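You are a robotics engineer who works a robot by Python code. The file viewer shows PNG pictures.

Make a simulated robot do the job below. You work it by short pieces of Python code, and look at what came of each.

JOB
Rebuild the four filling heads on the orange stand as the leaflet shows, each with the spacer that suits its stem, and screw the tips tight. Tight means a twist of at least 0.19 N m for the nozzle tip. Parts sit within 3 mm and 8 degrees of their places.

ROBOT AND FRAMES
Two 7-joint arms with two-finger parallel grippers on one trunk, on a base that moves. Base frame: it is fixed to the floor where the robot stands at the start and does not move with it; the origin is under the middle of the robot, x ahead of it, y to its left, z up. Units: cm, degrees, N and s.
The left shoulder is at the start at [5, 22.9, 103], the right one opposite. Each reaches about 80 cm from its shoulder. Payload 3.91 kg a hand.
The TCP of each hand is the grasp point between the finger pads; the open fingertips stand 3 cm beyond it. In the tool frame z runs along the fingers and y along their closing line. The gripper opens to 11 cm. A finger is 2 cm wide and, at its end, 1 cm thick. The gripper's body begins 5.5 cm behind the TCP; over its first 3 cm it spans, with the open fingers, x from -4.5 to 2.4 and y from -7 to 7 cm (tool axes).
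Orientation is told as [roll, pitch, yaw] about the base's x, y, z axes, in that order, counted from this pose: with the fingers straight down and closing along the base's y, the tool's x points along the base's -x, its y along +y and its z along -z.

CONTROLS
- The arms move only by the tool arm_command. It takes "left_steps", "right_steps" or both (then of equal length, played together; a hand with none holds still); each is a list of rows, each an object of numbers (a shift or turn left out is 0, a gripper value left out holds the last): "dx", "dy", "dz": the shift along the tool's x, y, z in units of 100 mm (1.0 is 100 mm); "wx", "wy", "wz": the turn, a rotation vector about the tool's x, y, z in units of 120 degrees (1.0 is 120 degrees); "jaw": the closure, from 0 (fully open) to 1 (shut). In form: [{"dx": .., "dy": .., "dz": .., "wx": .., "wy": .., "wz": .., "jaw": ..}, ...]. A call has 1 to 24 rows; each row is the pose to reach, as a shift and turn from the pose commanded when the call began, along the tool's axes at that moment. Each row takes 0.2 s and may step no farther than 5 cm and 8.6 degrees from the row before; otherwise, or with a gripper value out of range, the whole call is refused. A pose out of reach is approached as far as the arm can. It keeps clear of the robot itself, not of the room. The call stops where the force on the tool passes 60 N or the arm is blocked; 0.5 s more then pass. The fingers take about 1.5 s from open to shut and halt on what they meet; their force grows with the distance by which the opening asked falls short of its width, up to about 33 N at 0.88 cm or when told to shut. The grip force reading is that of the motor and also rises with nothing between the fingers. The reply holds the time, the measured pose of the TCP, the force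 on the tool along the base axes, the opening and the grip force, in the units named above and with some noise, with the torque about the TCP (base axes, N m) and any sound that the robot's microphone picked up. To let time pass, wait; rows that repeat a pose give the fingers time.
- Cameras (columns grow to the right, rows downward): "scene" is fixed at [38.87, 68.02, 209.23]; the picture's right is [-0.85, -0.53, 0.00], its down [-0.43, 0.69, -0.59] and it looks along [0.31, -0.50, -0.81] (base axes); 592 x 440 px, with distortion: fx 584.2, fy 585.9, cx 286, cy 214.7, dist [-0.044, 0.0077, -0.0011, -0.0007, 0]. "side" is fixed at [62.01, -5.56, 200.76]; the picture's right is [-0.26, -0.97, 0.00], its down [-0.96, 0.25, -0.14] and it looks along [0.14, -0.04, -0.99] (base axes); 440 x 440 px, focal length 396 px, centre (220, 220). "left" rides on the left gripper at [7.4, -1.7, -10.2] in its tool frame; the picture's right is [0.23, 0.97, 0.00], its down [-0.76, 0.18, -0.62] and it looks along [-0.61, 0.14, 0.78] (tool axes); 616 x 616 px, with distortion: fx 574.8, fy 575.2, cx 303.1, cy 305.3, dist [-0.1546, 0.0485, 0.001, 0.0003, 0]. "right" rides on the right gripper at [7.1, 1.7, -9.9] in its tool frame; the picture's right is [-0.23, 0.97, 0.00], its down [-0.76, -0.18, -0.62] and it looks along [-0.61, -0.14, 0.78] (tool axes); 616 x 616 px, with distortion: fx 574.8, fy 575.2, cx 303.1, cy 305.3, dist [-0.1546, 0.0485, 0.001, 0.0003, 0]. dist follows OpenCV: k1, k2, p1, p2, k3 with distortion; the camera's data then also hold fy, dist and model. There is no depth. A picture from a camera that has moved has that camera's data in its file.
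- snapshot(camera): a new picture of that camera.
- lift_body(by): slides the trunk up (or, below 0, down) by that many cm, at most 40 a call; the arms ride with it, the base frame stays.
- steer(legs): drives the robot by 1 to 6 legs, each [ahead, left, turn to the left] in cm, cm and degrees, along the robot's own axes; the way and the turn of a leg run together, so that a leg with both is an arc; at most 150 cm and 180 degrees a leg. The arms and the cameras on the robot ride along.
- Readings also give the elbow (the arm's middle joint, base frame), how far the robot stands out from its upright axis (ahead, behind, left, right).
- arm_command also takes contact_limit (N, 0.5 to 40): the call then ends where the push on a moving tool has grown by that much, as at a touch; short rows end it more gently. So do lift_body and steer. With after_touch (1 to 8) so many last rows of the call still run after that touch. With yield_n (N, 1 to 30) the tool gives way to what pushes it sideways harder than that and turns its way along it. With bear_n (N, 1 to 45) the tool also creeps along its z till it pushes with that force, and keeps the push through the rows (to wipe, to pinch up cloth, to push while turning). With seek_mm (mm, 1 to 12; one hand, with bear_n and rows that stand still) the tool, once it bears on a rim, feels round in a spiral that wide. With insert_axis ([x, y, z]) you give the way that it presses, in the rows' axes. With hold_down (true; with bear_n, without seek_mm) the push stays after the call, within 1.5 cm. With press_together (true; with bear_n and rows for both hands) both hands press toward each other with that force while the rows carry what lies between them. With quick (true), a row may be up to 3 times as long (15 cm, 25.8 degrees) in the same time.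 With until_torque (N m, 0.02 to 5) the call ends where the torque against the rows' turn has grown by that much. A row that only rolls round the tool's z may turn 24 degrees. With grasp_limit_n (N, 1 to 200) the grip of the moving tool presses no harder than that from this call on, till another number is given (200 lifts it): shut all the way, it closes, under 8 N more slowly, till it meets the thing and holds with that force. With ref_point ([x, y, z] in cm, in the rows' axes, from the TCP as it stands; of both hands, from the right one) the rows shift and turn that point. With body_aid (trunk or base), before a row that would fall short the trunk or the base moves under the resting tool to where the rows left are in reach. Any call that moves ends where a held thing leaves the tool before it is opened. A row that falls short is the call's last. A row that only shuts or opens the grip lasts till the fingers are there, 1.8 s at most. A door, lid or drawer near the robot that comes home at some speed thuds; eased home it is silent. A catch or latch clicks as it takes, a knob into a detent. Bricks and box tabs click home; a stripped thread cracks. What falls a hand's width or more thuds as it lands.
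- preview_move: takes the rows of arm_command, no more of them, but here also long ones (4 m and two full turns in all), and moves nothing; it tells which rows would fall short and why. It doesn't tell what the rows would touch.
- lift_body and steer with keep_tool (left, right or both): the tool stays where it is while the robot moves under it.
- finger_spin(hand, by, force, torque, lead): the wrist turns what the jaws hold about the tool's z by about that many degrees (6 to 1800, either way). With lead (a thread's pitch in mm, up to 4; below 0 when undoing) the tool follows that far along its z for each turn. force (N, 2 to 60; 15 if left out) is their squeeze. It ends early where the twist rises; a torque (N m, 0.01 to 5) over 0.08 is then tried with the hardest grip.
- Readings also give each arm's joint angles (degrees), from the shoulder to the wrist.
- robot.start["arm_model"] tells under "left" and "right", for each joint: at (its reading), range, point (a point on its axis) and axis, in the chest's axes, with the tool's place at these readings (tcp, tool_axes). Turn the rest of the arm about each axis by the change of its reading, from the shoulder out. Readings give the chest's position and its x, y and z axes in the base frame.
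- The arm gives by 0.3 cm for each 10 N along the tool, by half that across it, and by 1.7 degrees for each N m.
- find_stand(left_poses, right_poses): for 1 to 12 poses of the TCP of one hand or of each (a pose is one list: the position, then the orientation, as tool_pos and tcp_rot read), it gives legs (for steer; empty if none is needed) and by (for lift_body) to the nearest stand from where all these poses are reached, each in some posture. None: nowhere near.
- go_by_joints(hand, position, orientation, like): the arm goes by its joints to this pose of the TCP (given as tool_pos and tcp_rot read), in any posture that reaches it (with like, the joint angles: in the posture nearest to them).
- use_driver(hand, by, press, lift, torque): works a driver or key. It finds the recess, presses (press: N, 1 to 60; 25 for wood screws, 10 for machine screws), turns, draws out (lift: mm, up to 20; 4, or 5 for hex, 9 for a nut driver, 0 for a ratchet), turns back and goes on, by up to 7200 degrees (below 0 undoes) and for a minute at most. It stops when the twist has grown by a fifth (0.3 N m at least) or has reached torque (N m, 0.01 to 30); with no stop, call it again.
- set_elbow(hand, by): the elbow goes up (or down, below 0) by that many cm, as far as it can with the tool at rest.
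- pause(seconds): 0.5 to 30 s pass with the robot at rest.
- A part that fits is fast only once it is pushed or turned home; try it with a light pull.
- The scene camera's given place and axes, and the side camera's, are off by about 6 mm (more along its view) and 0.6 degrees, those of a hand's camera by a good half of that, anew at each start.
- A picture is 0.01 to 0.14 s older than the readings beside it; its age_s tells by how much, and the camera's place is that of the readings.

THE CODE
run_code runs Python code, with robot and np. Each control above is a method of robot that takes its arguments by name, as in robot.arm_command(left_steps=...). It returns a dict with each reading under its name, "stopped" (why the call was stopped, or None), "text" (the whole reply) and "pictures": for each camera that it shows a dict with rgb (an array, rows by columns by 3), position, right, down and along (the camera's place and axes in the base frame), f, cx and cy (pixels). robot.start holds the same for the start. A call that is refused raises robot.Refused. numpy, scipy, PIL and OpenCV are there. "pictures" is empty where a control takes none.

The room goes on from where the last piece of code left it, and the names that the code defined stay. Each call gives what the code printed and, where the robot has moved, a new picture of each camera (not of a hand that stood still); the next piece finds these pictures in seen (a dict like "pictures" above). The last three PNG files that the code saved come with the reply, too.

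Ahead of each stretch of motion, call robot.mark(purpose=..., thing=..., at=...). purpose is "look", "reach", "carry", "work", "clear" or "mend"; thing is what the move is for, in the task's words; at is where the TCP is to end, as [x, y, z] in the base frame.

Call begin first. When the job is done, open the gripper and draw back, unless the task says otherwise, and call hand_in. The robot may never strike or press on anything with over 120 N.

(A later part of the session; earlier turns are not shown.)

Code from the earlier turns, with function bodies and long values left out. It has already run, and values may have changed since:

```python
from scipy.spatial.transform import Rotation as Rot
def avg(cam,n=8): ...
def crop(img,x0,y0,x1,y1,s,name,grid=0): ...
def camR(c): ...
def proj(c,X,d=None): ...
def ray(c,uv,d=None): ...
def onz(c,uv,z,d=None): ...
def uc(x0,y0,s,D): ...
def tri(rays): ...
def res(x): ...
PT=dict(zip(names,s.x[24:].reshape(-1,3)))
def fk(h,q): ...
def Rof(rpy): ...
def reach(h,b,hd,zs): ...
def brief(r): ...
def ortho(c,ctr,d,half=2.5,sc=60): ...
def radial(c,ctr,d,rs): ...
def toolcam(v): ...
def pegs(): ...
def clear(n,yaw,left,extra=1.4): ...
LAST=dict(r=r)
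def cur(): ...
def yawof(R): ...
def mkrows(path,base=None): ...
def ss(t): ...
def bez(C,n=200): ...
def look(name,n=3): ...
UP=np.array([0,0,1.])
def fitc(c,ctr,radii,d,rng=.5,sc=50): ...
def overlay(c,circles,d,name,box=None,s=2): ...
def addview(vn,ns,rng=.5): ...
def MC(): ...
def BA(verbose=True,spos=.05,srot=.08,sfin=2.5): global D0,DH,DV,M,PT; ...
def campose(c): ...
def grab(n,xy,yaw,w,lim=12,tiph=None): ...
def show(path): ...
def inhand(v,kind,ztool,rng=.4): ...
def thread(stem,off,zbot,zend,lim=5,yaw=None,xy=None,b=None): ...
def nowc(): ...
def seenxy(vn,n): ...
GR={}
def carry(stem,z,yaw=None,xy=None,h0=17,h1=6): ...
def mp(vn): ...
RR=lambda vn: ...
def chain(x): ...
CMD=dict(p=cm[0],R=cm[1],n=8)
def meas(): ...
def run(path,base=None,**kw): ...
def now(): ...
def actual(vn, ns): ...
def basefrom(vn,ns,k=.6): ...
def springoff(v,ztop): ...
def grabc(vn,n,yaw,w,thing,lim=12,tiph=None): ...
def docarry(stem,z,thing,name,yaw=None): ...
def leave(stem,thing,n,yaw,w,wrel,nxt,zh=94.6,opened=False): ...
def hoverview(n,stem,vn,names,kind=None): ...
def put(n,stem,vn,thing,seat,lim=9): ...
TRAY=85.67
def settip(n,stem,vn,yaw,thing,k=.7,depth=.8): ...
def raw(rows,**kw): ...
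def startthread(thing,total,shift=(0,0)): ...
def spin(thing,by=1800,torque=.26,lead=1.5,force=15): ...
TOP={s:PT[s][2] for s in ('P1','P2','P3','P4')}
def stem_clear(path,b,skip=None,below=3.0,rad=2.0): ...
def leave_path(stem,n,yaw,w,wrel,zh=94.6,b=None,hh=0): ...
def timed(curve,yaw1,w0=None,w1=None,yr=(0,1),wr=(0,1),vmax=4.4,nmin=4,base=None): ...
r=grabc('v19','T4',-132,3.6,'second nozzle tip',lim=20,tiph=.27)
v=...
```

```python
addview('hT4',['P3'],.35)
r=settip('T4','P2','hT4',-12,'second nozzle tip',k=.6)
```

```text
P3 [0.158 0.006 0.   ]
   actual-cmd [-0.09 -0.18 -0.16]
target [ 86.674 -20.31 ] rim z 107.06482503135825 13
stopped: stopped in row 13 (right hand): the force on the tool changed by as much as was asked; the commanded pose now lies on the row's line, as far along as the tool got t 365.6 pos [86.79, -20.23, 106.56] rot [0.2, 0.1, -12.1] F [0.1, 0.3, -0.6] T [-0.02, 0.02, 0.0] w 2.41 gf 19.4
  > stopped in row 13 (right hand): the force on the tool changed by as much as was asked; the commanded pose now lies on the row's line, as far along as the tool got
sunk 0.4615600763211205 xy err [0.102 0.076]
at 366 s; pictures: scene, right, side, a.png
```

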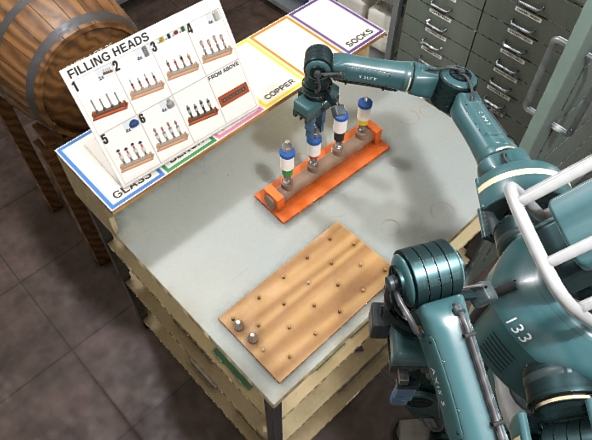

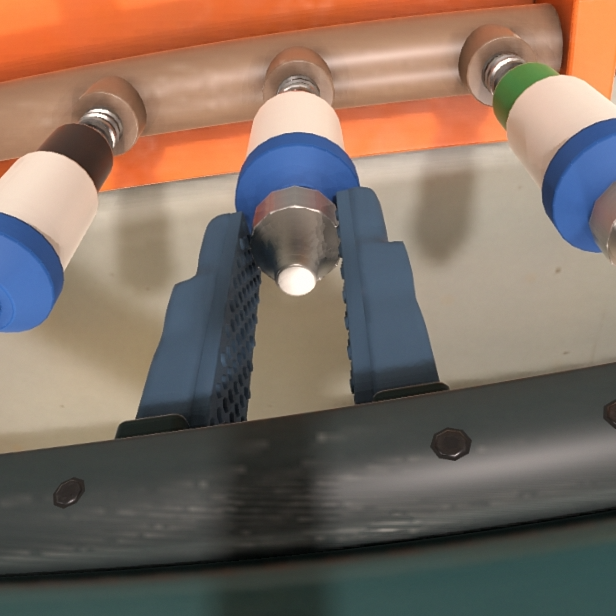

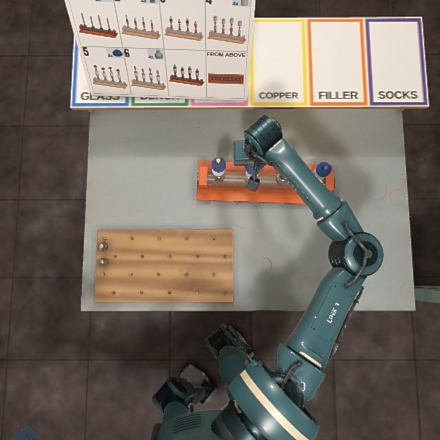

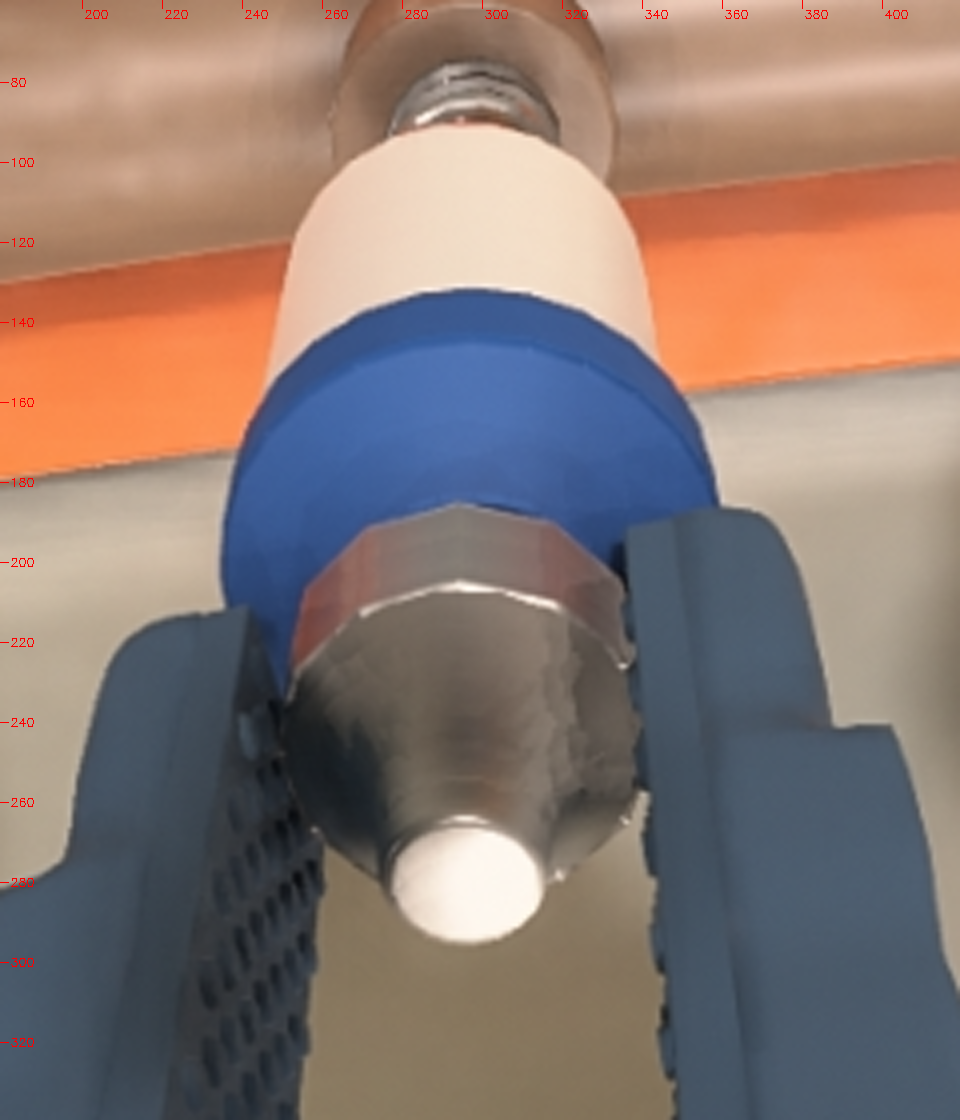

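```python
z0=meas()[0][2]
r=startthread('second nozzle tip',290); print('advance',z0-meas()[0][2])
v=look('t2'); crop(v['rgb'],180,60,420,340,3,'b.png',20)
if r['stopped'] is None:
    r=spin('second nozzle tip')
    v=look('u2'); crop(v['rgb'],180,60,420,340,4,'a.png',20)
```

```text
stopped: None t 369.2 pos [86.71, -20.16, 106.43] rot [0.1, -0.2, 57.9] F [-2.5, 0.1, 2.9] T [-0.02, 0.03, 0.03] w 2.43 gf 18.8
  > right joints allow a turn about the tool's z of: [20.0, -320.0]
   at [ 86.772 -20.123 106.486] [64.5, 77.7, -54.3, 76.7, -97.4, 99.2, 148.9]
advance 0.11755502306552046
stopped: the twist at the wrist rose to the torque asked for t 439.7 pos [86.7, -20.18, 106.01] rot [0.0, -0.2, 139.5] F [-0.2, -0.2, 0.5] T [0.01, -0.01, -0.02] w 3.78 gf 0.1
  > fingers rolled: 873.0
  > strokes: 8
  > stopped: the twist at the wrist rose to the torque asked for
   at [ 86.762 -20.171 106.038] advance 0.4477655373274132 [52.2, 75.2, -37.9, 76.8, -102.3, 102.5, 66.5]
at 440 s; pictures: scene, right, side, b.png, a.png
```

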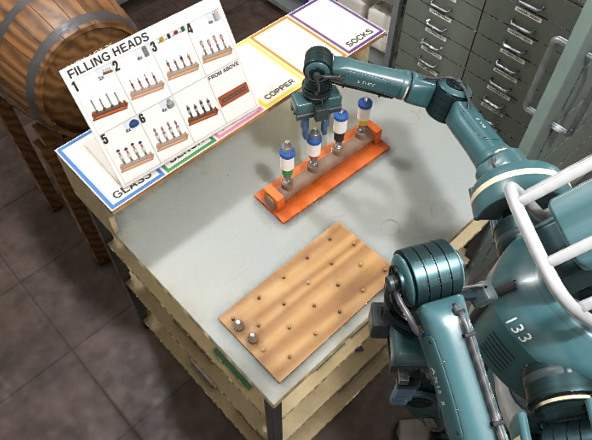

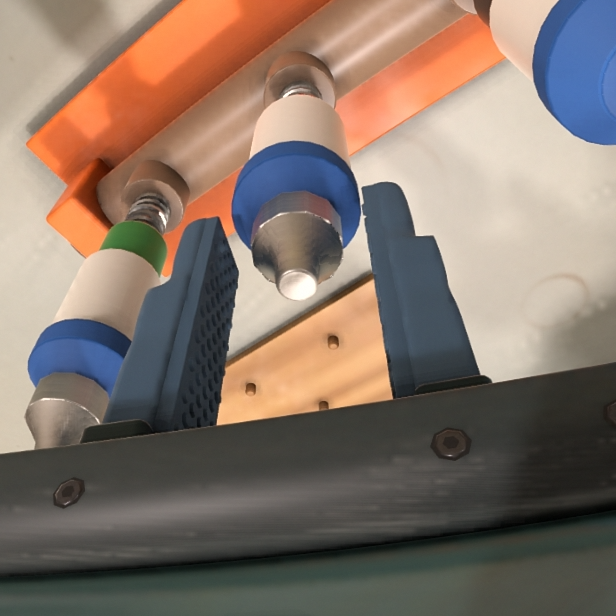

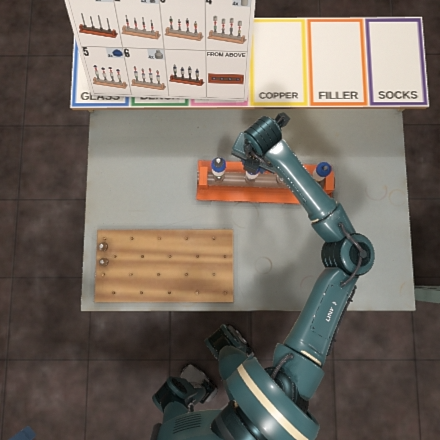

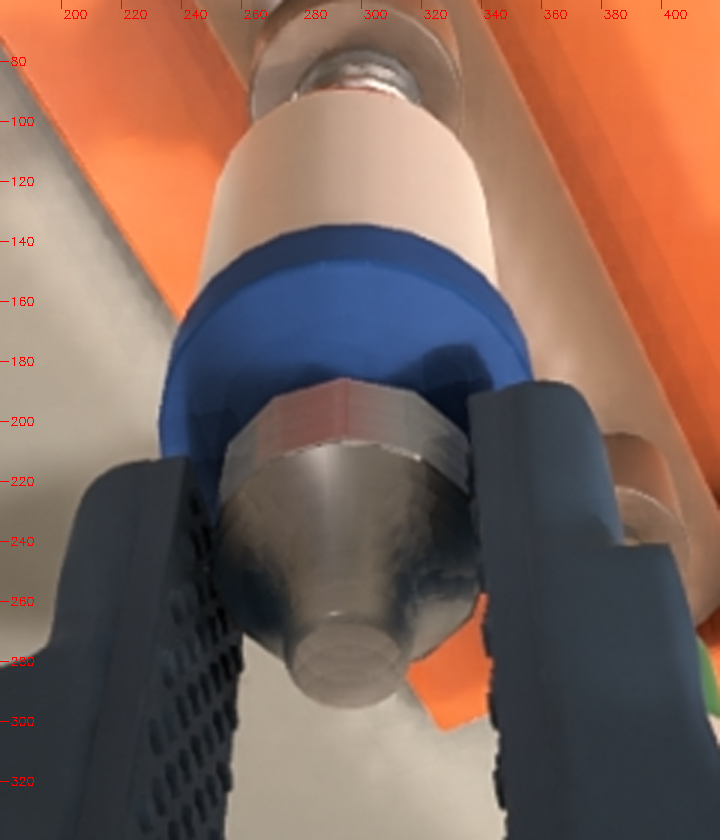

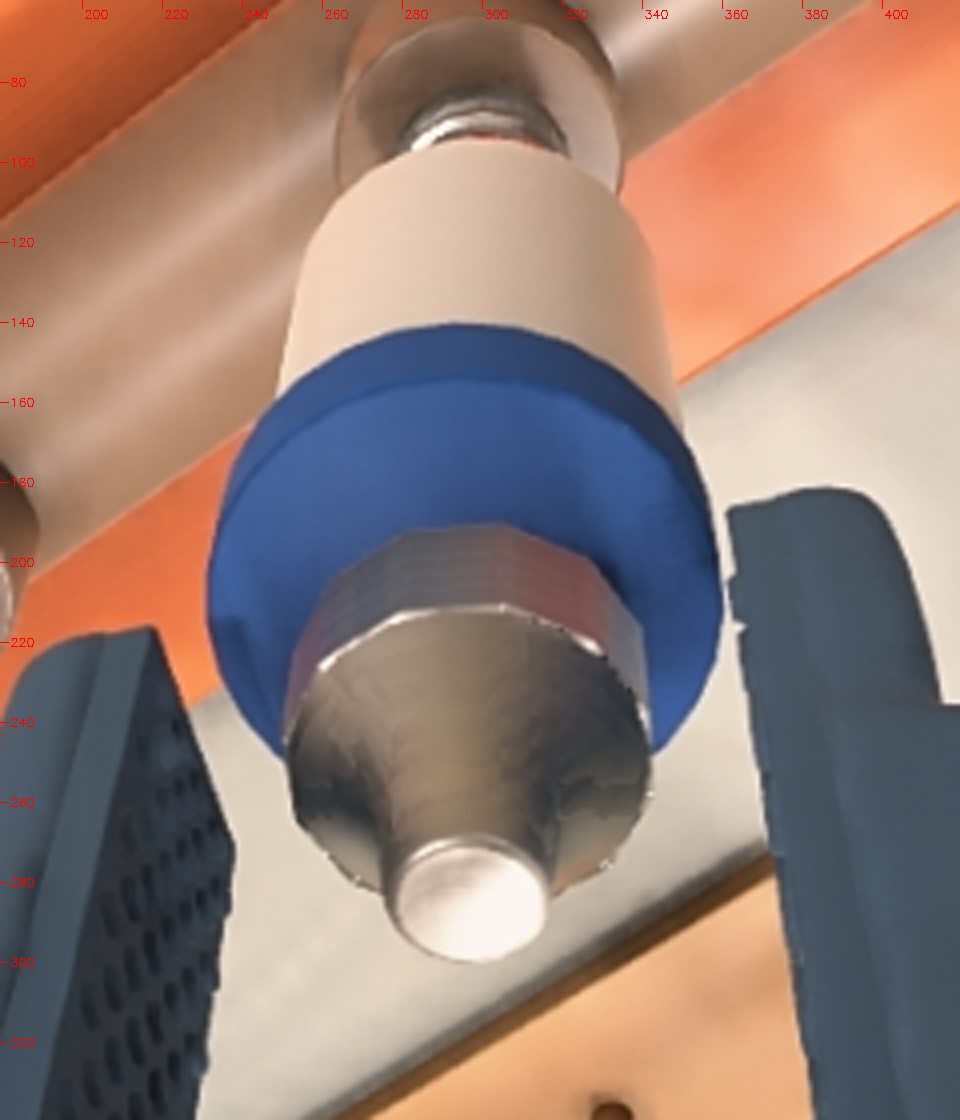

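```python
TOP['P2']+=1.65
YR0=None
def leave_path(stem,n,yaw,w,wrel,zh=94.6,b=None,hh=0):
    b=b or now(); p0=b[0]; zc=TOP[stem]+3+.5
    p1=np.r_[PT[n][:2],zh]; a=np.r_[p0[:2],max(zc-1.0,p0[2]+.3)]
    C=[a,a+UP*(4.5+hh),np.r_[a[:2]*.8+p1[:2]*.2,115+hh],np.r_[a[:2]*.25+p1[:2]*.75,112+hh],p1+UP*8,p1]
    curve=np.vstack([np.linspace(p0,a,40)[:-1],bez(C)])
    L=np.linalg.norm(np.diff(curve,axis=0),axis=1).sum(); u0=(a[2]-p0[2]+1)/L
    path=timed(curve,yaw,wrel,w,yr=(u0 if YR0 is None else YR0,.99),wr=(u0,.8),base=b,vmax=4.4)
    return path,b
YR0=.015
print([(y,round(clear('T2',y,['T1','T2'],1.2)[0],2)) for y in range(-65,-25,5)])
path,b=leave_path('P2','T2',-49,3.6,3.78,93.0,hh=1.5); print([round(yawof(q[1])) for q in path])
r=leave('P2','second nozzle tip','T2',-49,3.6,3.78,'third nozzle tip',zh=93.0,opened=True)
if r:
    v=look('v20'); c1=addview('v20',['T2'],.35)
    overlay(v,c1+[(np.r_[c1[0][0][:2],TRAY],1.22),(np.r_[c1[0][0][:2],TRAY+1.15],1.22)],DH,'a.png',(0,0,616,450),2)
```

```text
[(-65, np.float64(0.62)), (-60, np.float64(0.82)), (-55, np.float64(1.04)), (-50, np.float64(1.27)), (-45, np.float64(1.51)), (-40, np.float64(1.43)), (-35, np.float64(1.24)), (-30, np.float64(1.03))]
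[140, 144, 152, 160, 169, 177, -175, -167, -159, -150, -142, -134, -126, -118, -110, -101, -93, -85, -77, -69, -60, -52, -49]
23 3 {'P1': 2.5, 'P3': 4.5, 'P4': 13.5}
stopped: None t 444.7 pos [74.63, 26.77, 93.13] rot [0.0, 0.3, -49.0] F [0.3, 0.0, -0.5] T [-0.02, -0.05, 0.05] w 3.67 gf 0.0
   err [-0.06 -0.04  0.11] [ 0.25  0.14 -0.04]
[74.7, 18.2, -85.5, 66.3, -103.0, 83.6, -52.8] [66.93, -1.97, 115.71] [21.86, 7.51, 123.67]
T2 [-0.136  0.038  0.   ]
at 445 s; pictures: scene, right, side, a.png
```

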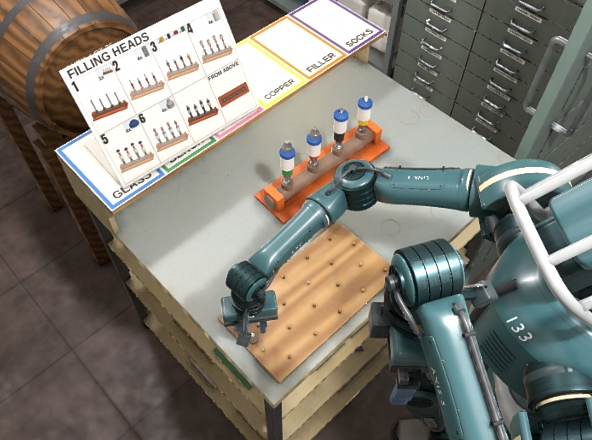

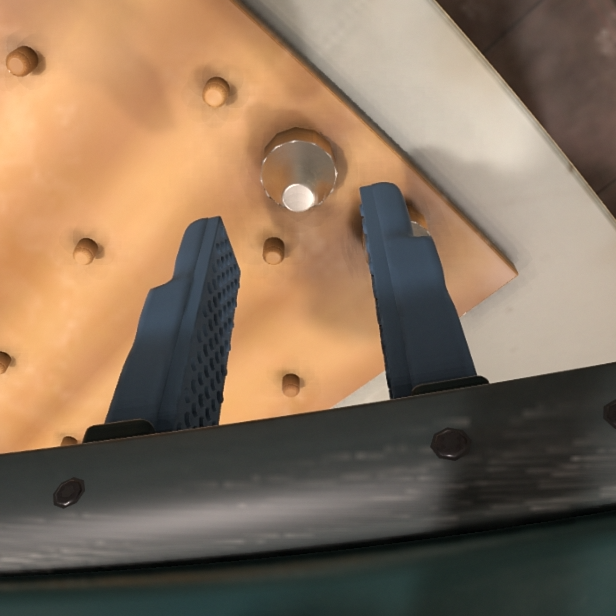

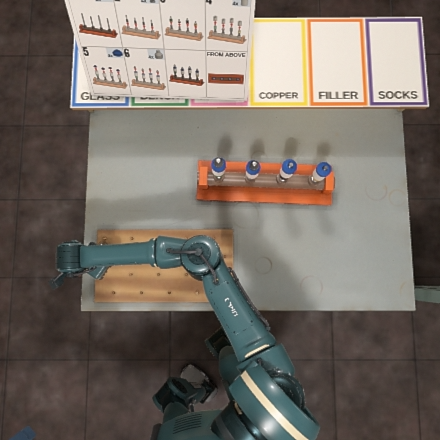

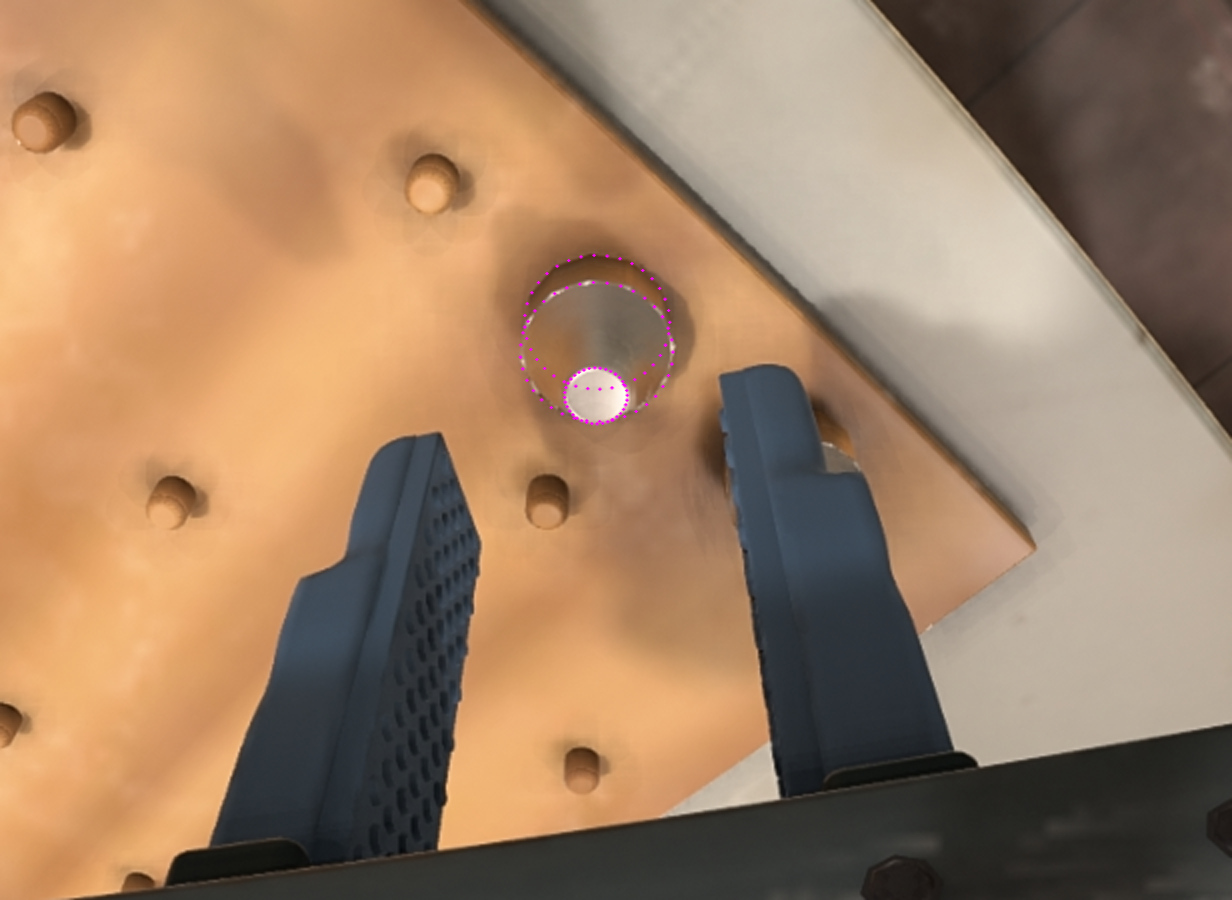

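```python
r=grabc('v20','T2',-49,3.6,'third nozzle tip',lim=20,tiph=.28)
if r['stopped'] is None and 2.0<r['right_grip_width']<2.6:
    v=docarry('P3',PT['P3'][2]+GR['T2']['zbot']+3.6,'third nozzle tip','hT2',yaw=-22)
    if v is not None: hoverview('T2','P3','hT2',['P3','P4'])
```

```text
actual-cmd [ 0.04 -0.08  0.09]
stopped: None t 446.9 pos [74.65, 26.73, 88.93] rot [0.1, -0.2, -49.2] F [0.5, 0.8, 0.2] T [0.02, -0.02, 0.01] w 2.26 gf 19.2
   err [ 0.02 -0.05  0.02] [-0.07 -0.15 -0.11]
aim [74.637 26.761 88.95 ] got [74.634 26.758 88.92 ]
{'ztop': np.float64(0.6773533300278132), 'zbot': np.float64(3.260283128751894)}
21 0 {'P1': 4.4, 'P2': 4.2, 'P4': 5.2}
stopped: None t 451.5 pos [83.87, -28.83, 113.07] rot [0.0, 0.0, -22.3] F [0.9, 0.1, 0.6] T [-0.02, -0.03, -0.06] w 2.26 gf 19.3
   err [-0.04  0.02  0.07] [-0.02 -0.01 -0.27]
[86.5, 87.8, -70.2, 75.1, -94.5, 105.6, -141.1] [55.53, -34.96, 124.17] [21.86, 7.52, 123.67]
P3 [ 0.022 -0.007  0.   ]
P4 [0.022 0.047 0.   ]
in hand [0.112 0.006 0.677]
at 452 s; pictures: scene, right, side, a.png, b.png
```

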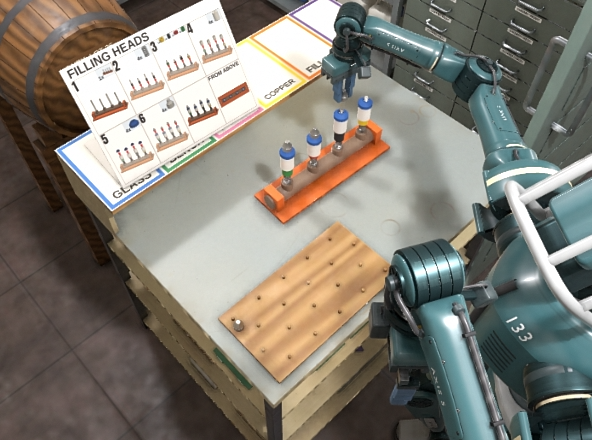

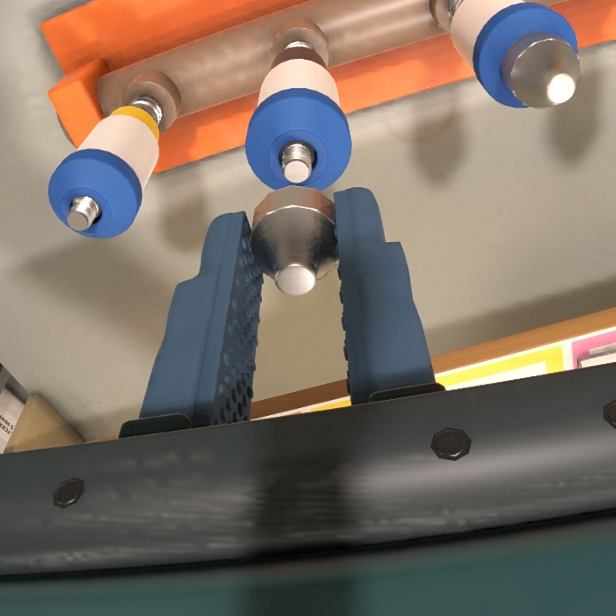

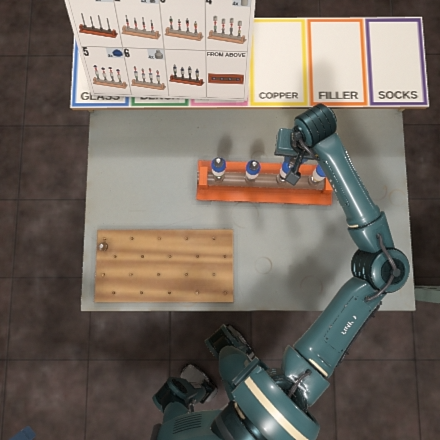

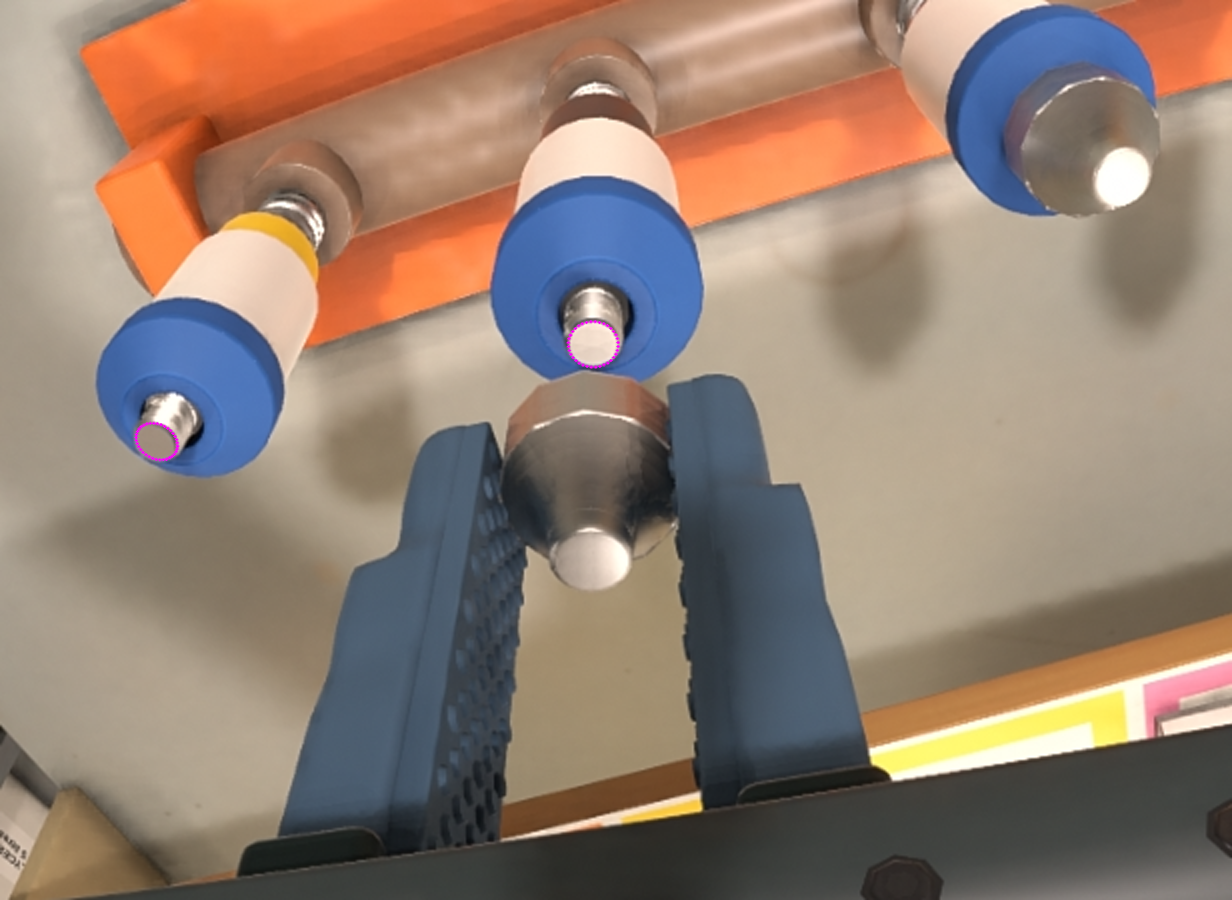

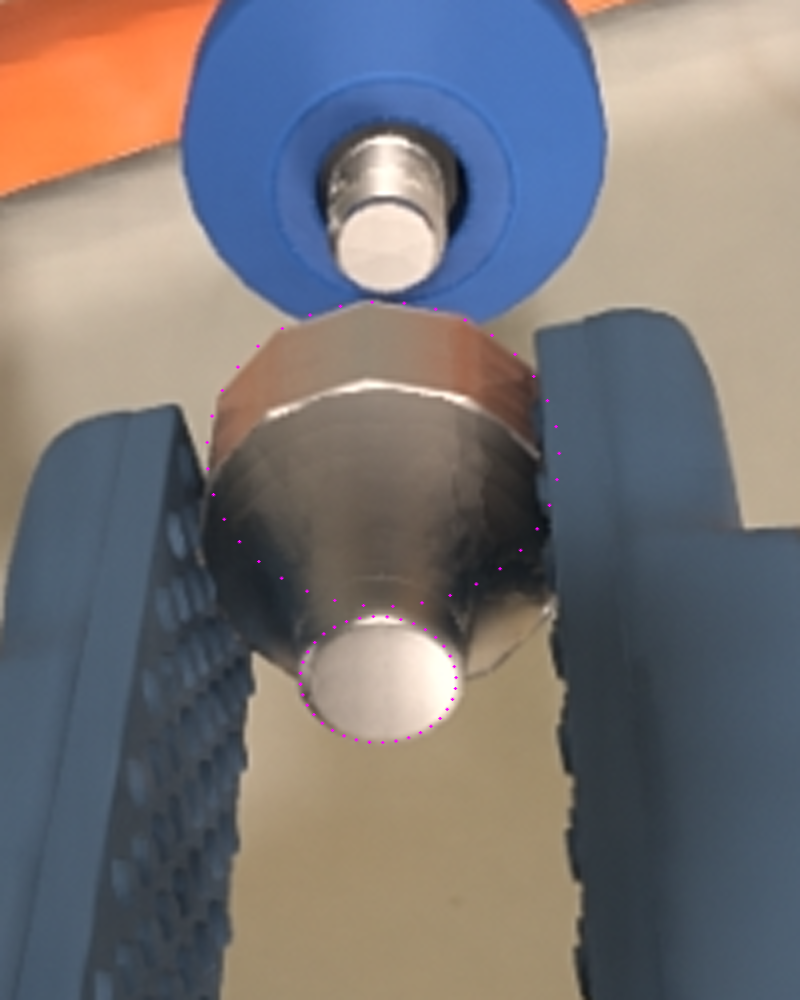

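```python
GR['T2']['off']=np.array([.10,.02,.68])
r=settip('T2','P3','hT2',-22,'third nozzle tip',k=.6)
```

```text
actual-cmd [-0.    0.04  0.06]
target [ 84.08  -28.892] rim z 109.32530444334755 13
stopped: stopped in row 13 (right hand): the force on the tool changed by as much as was asked; the commanded pose now lies on the row's line, as far along as the tool got t 455.1 pos [84.09, -28.87, 109.05] rot [-0.1, 0.0, -21.7] F [0.0, 0.7, 1.0] T [0.01, -0.05, 0.02] w 2.26 gf 19.3
  > stopped in row 13 (right hand): the force on the tool changed by as much as was asked; the commanded pose now lies on the row's line, as far along as the tool got
sunk 0.2906268110829018 xy err [0.092 0.042]
at 455 s; pictures: scene, right, side, a.png
```

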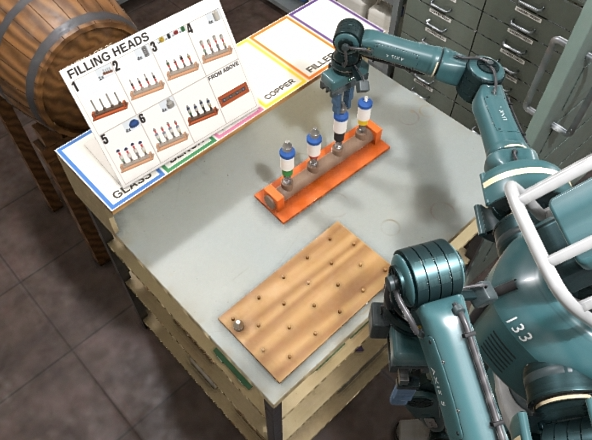

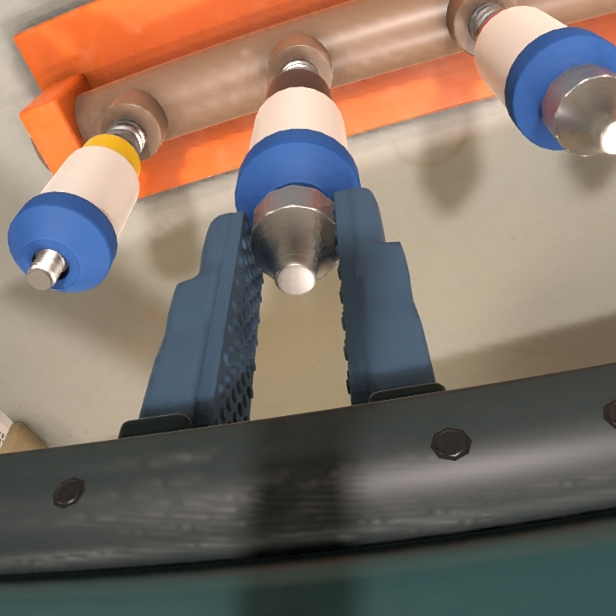

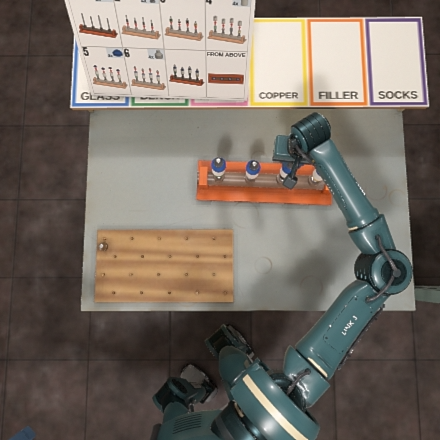

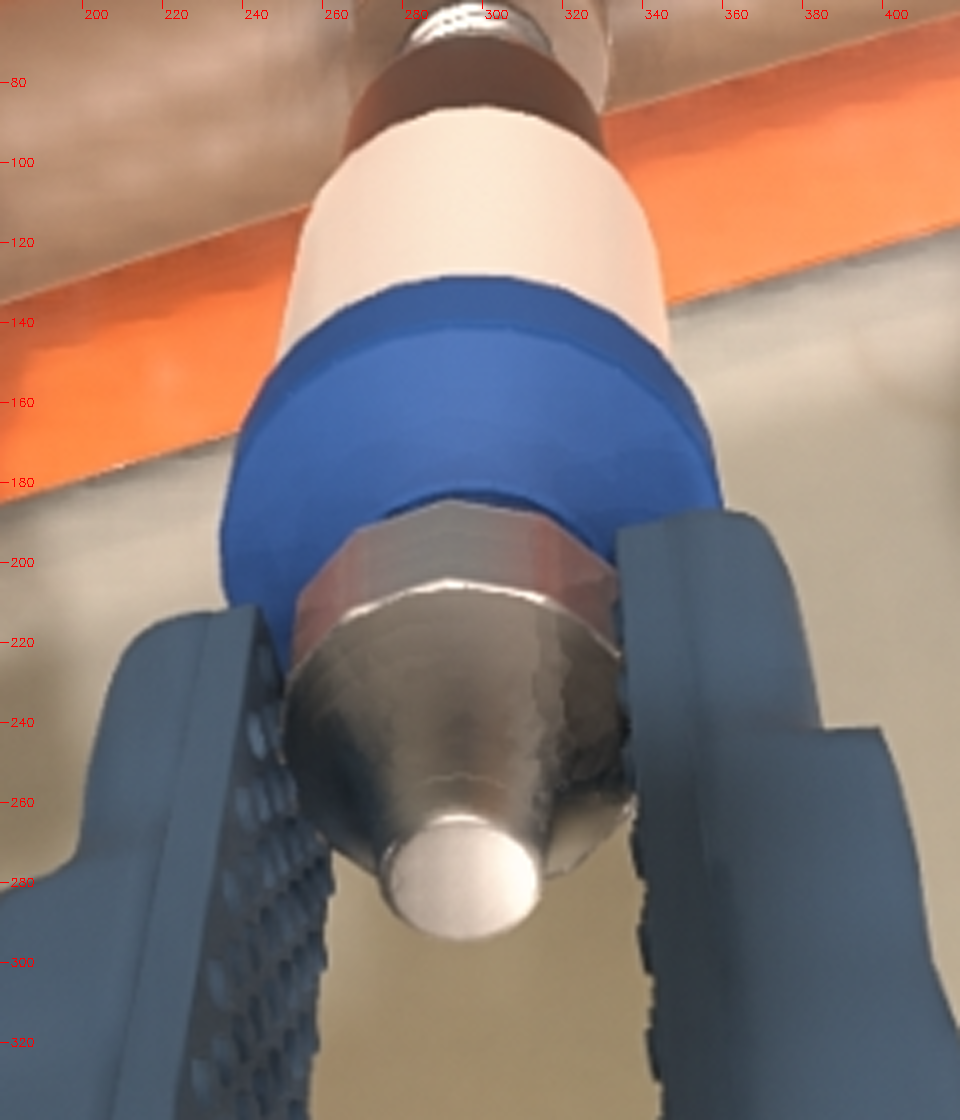

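```python
def startthread(thing,total,ref=None):
    p,R=now(); ang=[8]+list(np.arange(8+22,total,22))+[total]
    robot.mark(purpose='work',thing=thing,at=[float(p[0]),float(p[1]),float(p[2]-.12)])
    rows=[dict(wz=float(a/120)) for a in ang]
    if ref is not None:
        try: return raw(rows,bear_n=4,until_torque=.12,ref_point=[float(ref[0]),float(ref[1]),0.])
        except robot.Refused as e: print('refused',e); return None
    return raw(rows,bear_n=4,until_torque=.12)
z0=meas()[0][2]
r=startthread('third nozzle tip',290,(.08,0)); print('advance',z0-meas()[0][2])
v=look('t3'); crop(v['rgb'],180,60,420,340,3,'b.png',20)
```

```text
stopped: None t 458.6 pos [84.02, -28.76, 108.88] rot [-0.1, -0.1, 47.9] F [-0.5, 1.7, 3.6] T [0.02, 0.09, 0.0] w 2.26 gf 19.0
  > right joints allow a turn about the tool's z of: [20.0, -320.0]
   at [ 84.046 -28.719 108.885] [69.7, 89.6, -61.7, 76.8, -92.0, 97.6, 149.1]
advance 0.14971250266751213
at 459 s; pictures: scene, right, side, b.png
```

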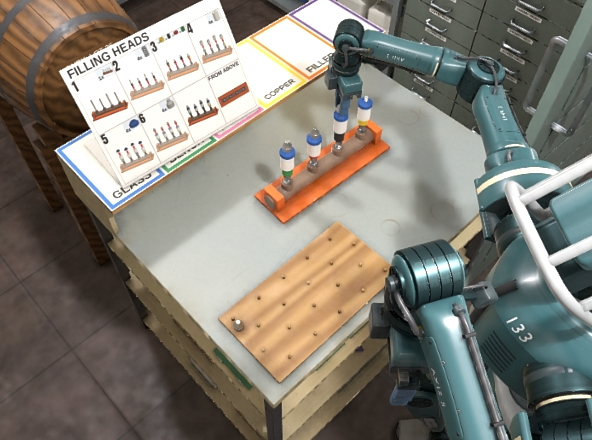

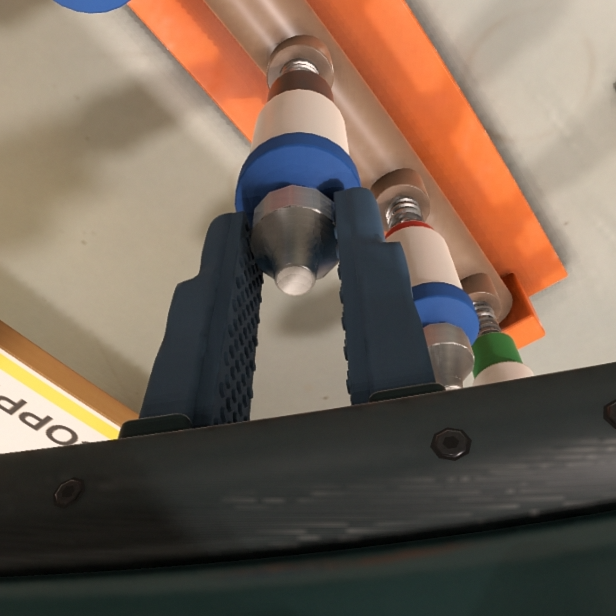

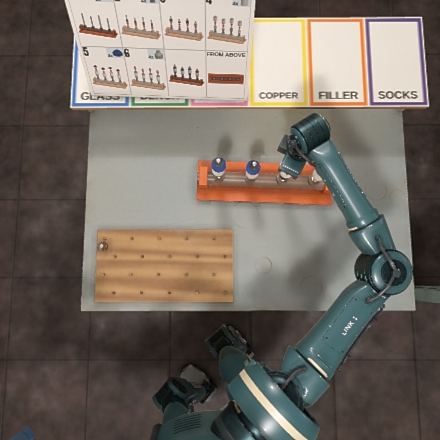

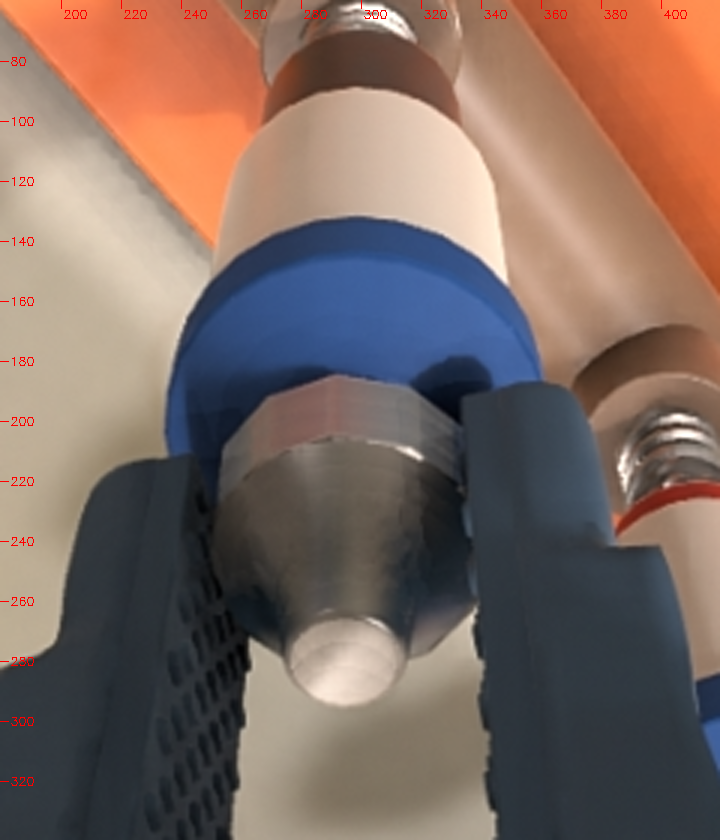

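```python
r=spin('third nozzle tip')
v=look('u3'); crop(v['rgb'],180,60,420,340,4,'a.png',20)
```

```text
stopped: the twist at the wrist rose to the torque asked for t 531.7 pos [84.08, -28.79, 108.42] rot [-0.1, -0.4, 101.5] F [-0.6, 0.3, -0.1] T [-0.02, 0.03, 0.01] w 3.66 gf 0.1
  > fingers rolled: 1021.0
  > strokes: 8
  > stopped: the twist at the wrist rose to the torque asked for
   at [ 84.048 -28.741 108.448] advance 0.4371654972894703 [32.6, 89.6, -25.0, 76.9, -91.7, 97.2, 95.5]
at 532 s; pictures: scene, right, side, a.png
```

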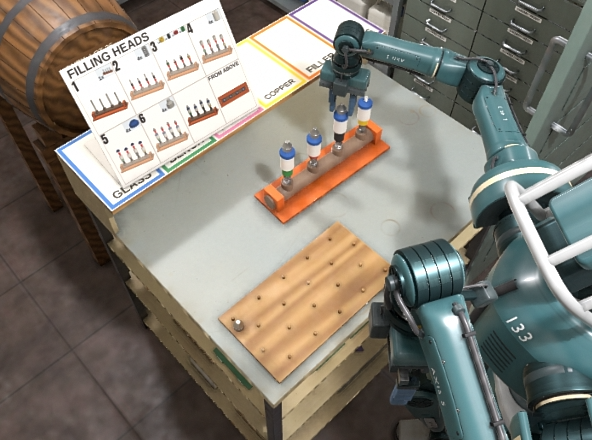

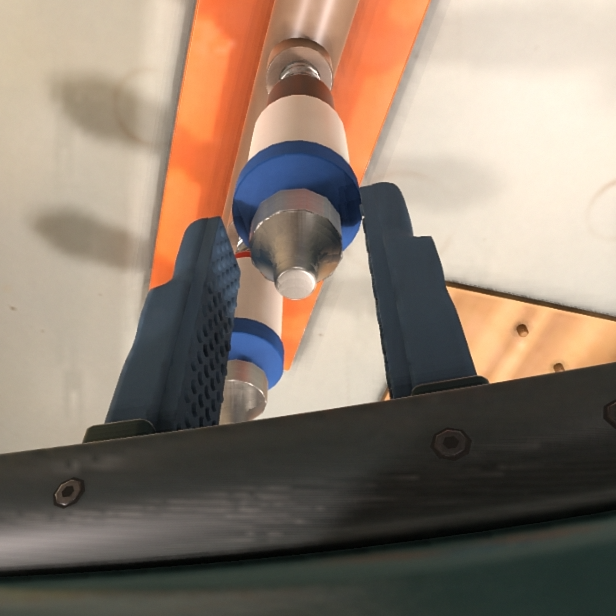

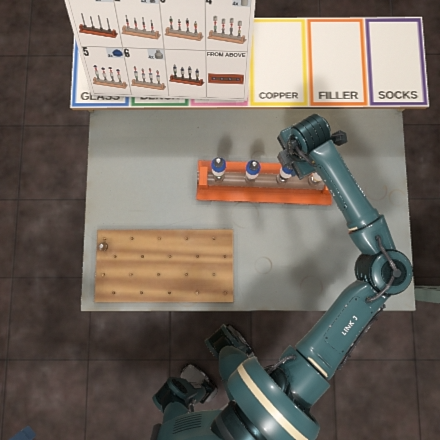

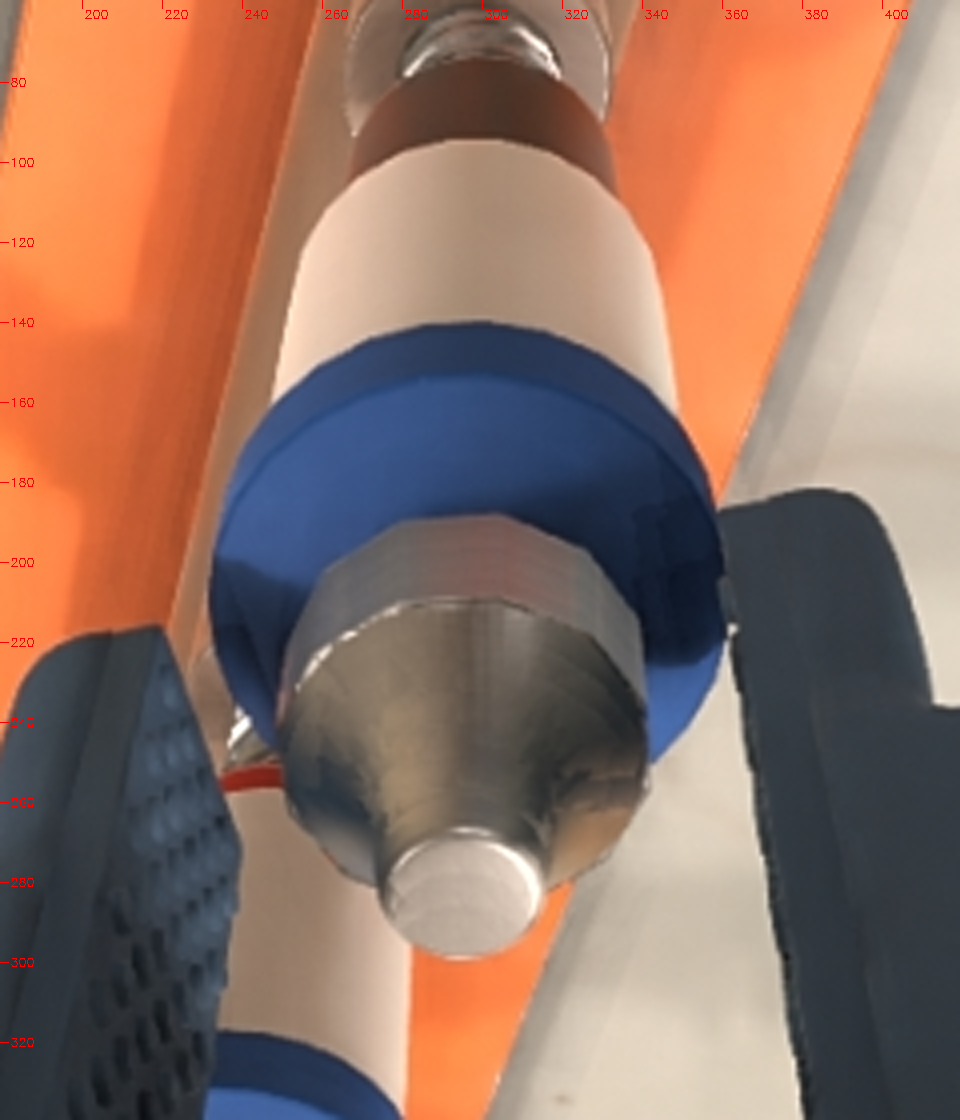

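```python
TOP['P3']+=1.65; YR0=None
print([(y,round(clear('T1',y,['T1'],1.2)[0],2)) for y in range(155,200,5)])
r=leave('P3','third nozzle tip','T1',175,3.6,3.66,'fourth nozzle tip',zh=93.0,opened=True)
if r:
    v=look('v21'); c1=addview('v21',['T1'],.35)
    overlay(v,c1+[(np.r_[c1[0][0][:2],TRAY],1.22),(np.r_[c1[0][0][:2],TRAY+1.15],1.22)],DH,'a.png',(0,0,616,450),2)
```

```text
[(155, np.float64(1.29)), (160, np.float64(1.45)), (165, np.float64(1.38)), (170, np.float64(1.24)), (175, np.float64(1.1)), (180, np.float64(0.97)), (185, np.float64(0.85)), (190, np.float64(0.73)), (195, np.float64(0.62))]
19 0 {'P1': 2.5, 'P2': 3.5, 'P4': 4.6}
stopped: None t 536.0 pos [78.82, 25.82, 92.8] rot [0.1, 0.3, 175.2] F [0.4, 0.2, 0.1] T [-0.01, -0.03, 0.02] w 3.66 gf 0.0
   err [-0.2  -0.07 -0.2 ] [-0.13 -0.28  0.25]
[71.8, 16.0, -77.2, 55.8, -108.9, 86.3, 73.3] [66.39, -1.13, 114.24] [21.93, 7.45, 123.5]
T1 [-0.01  0.06  0.  ]
at 536 s; pictures: scene, right, side, a.png
```

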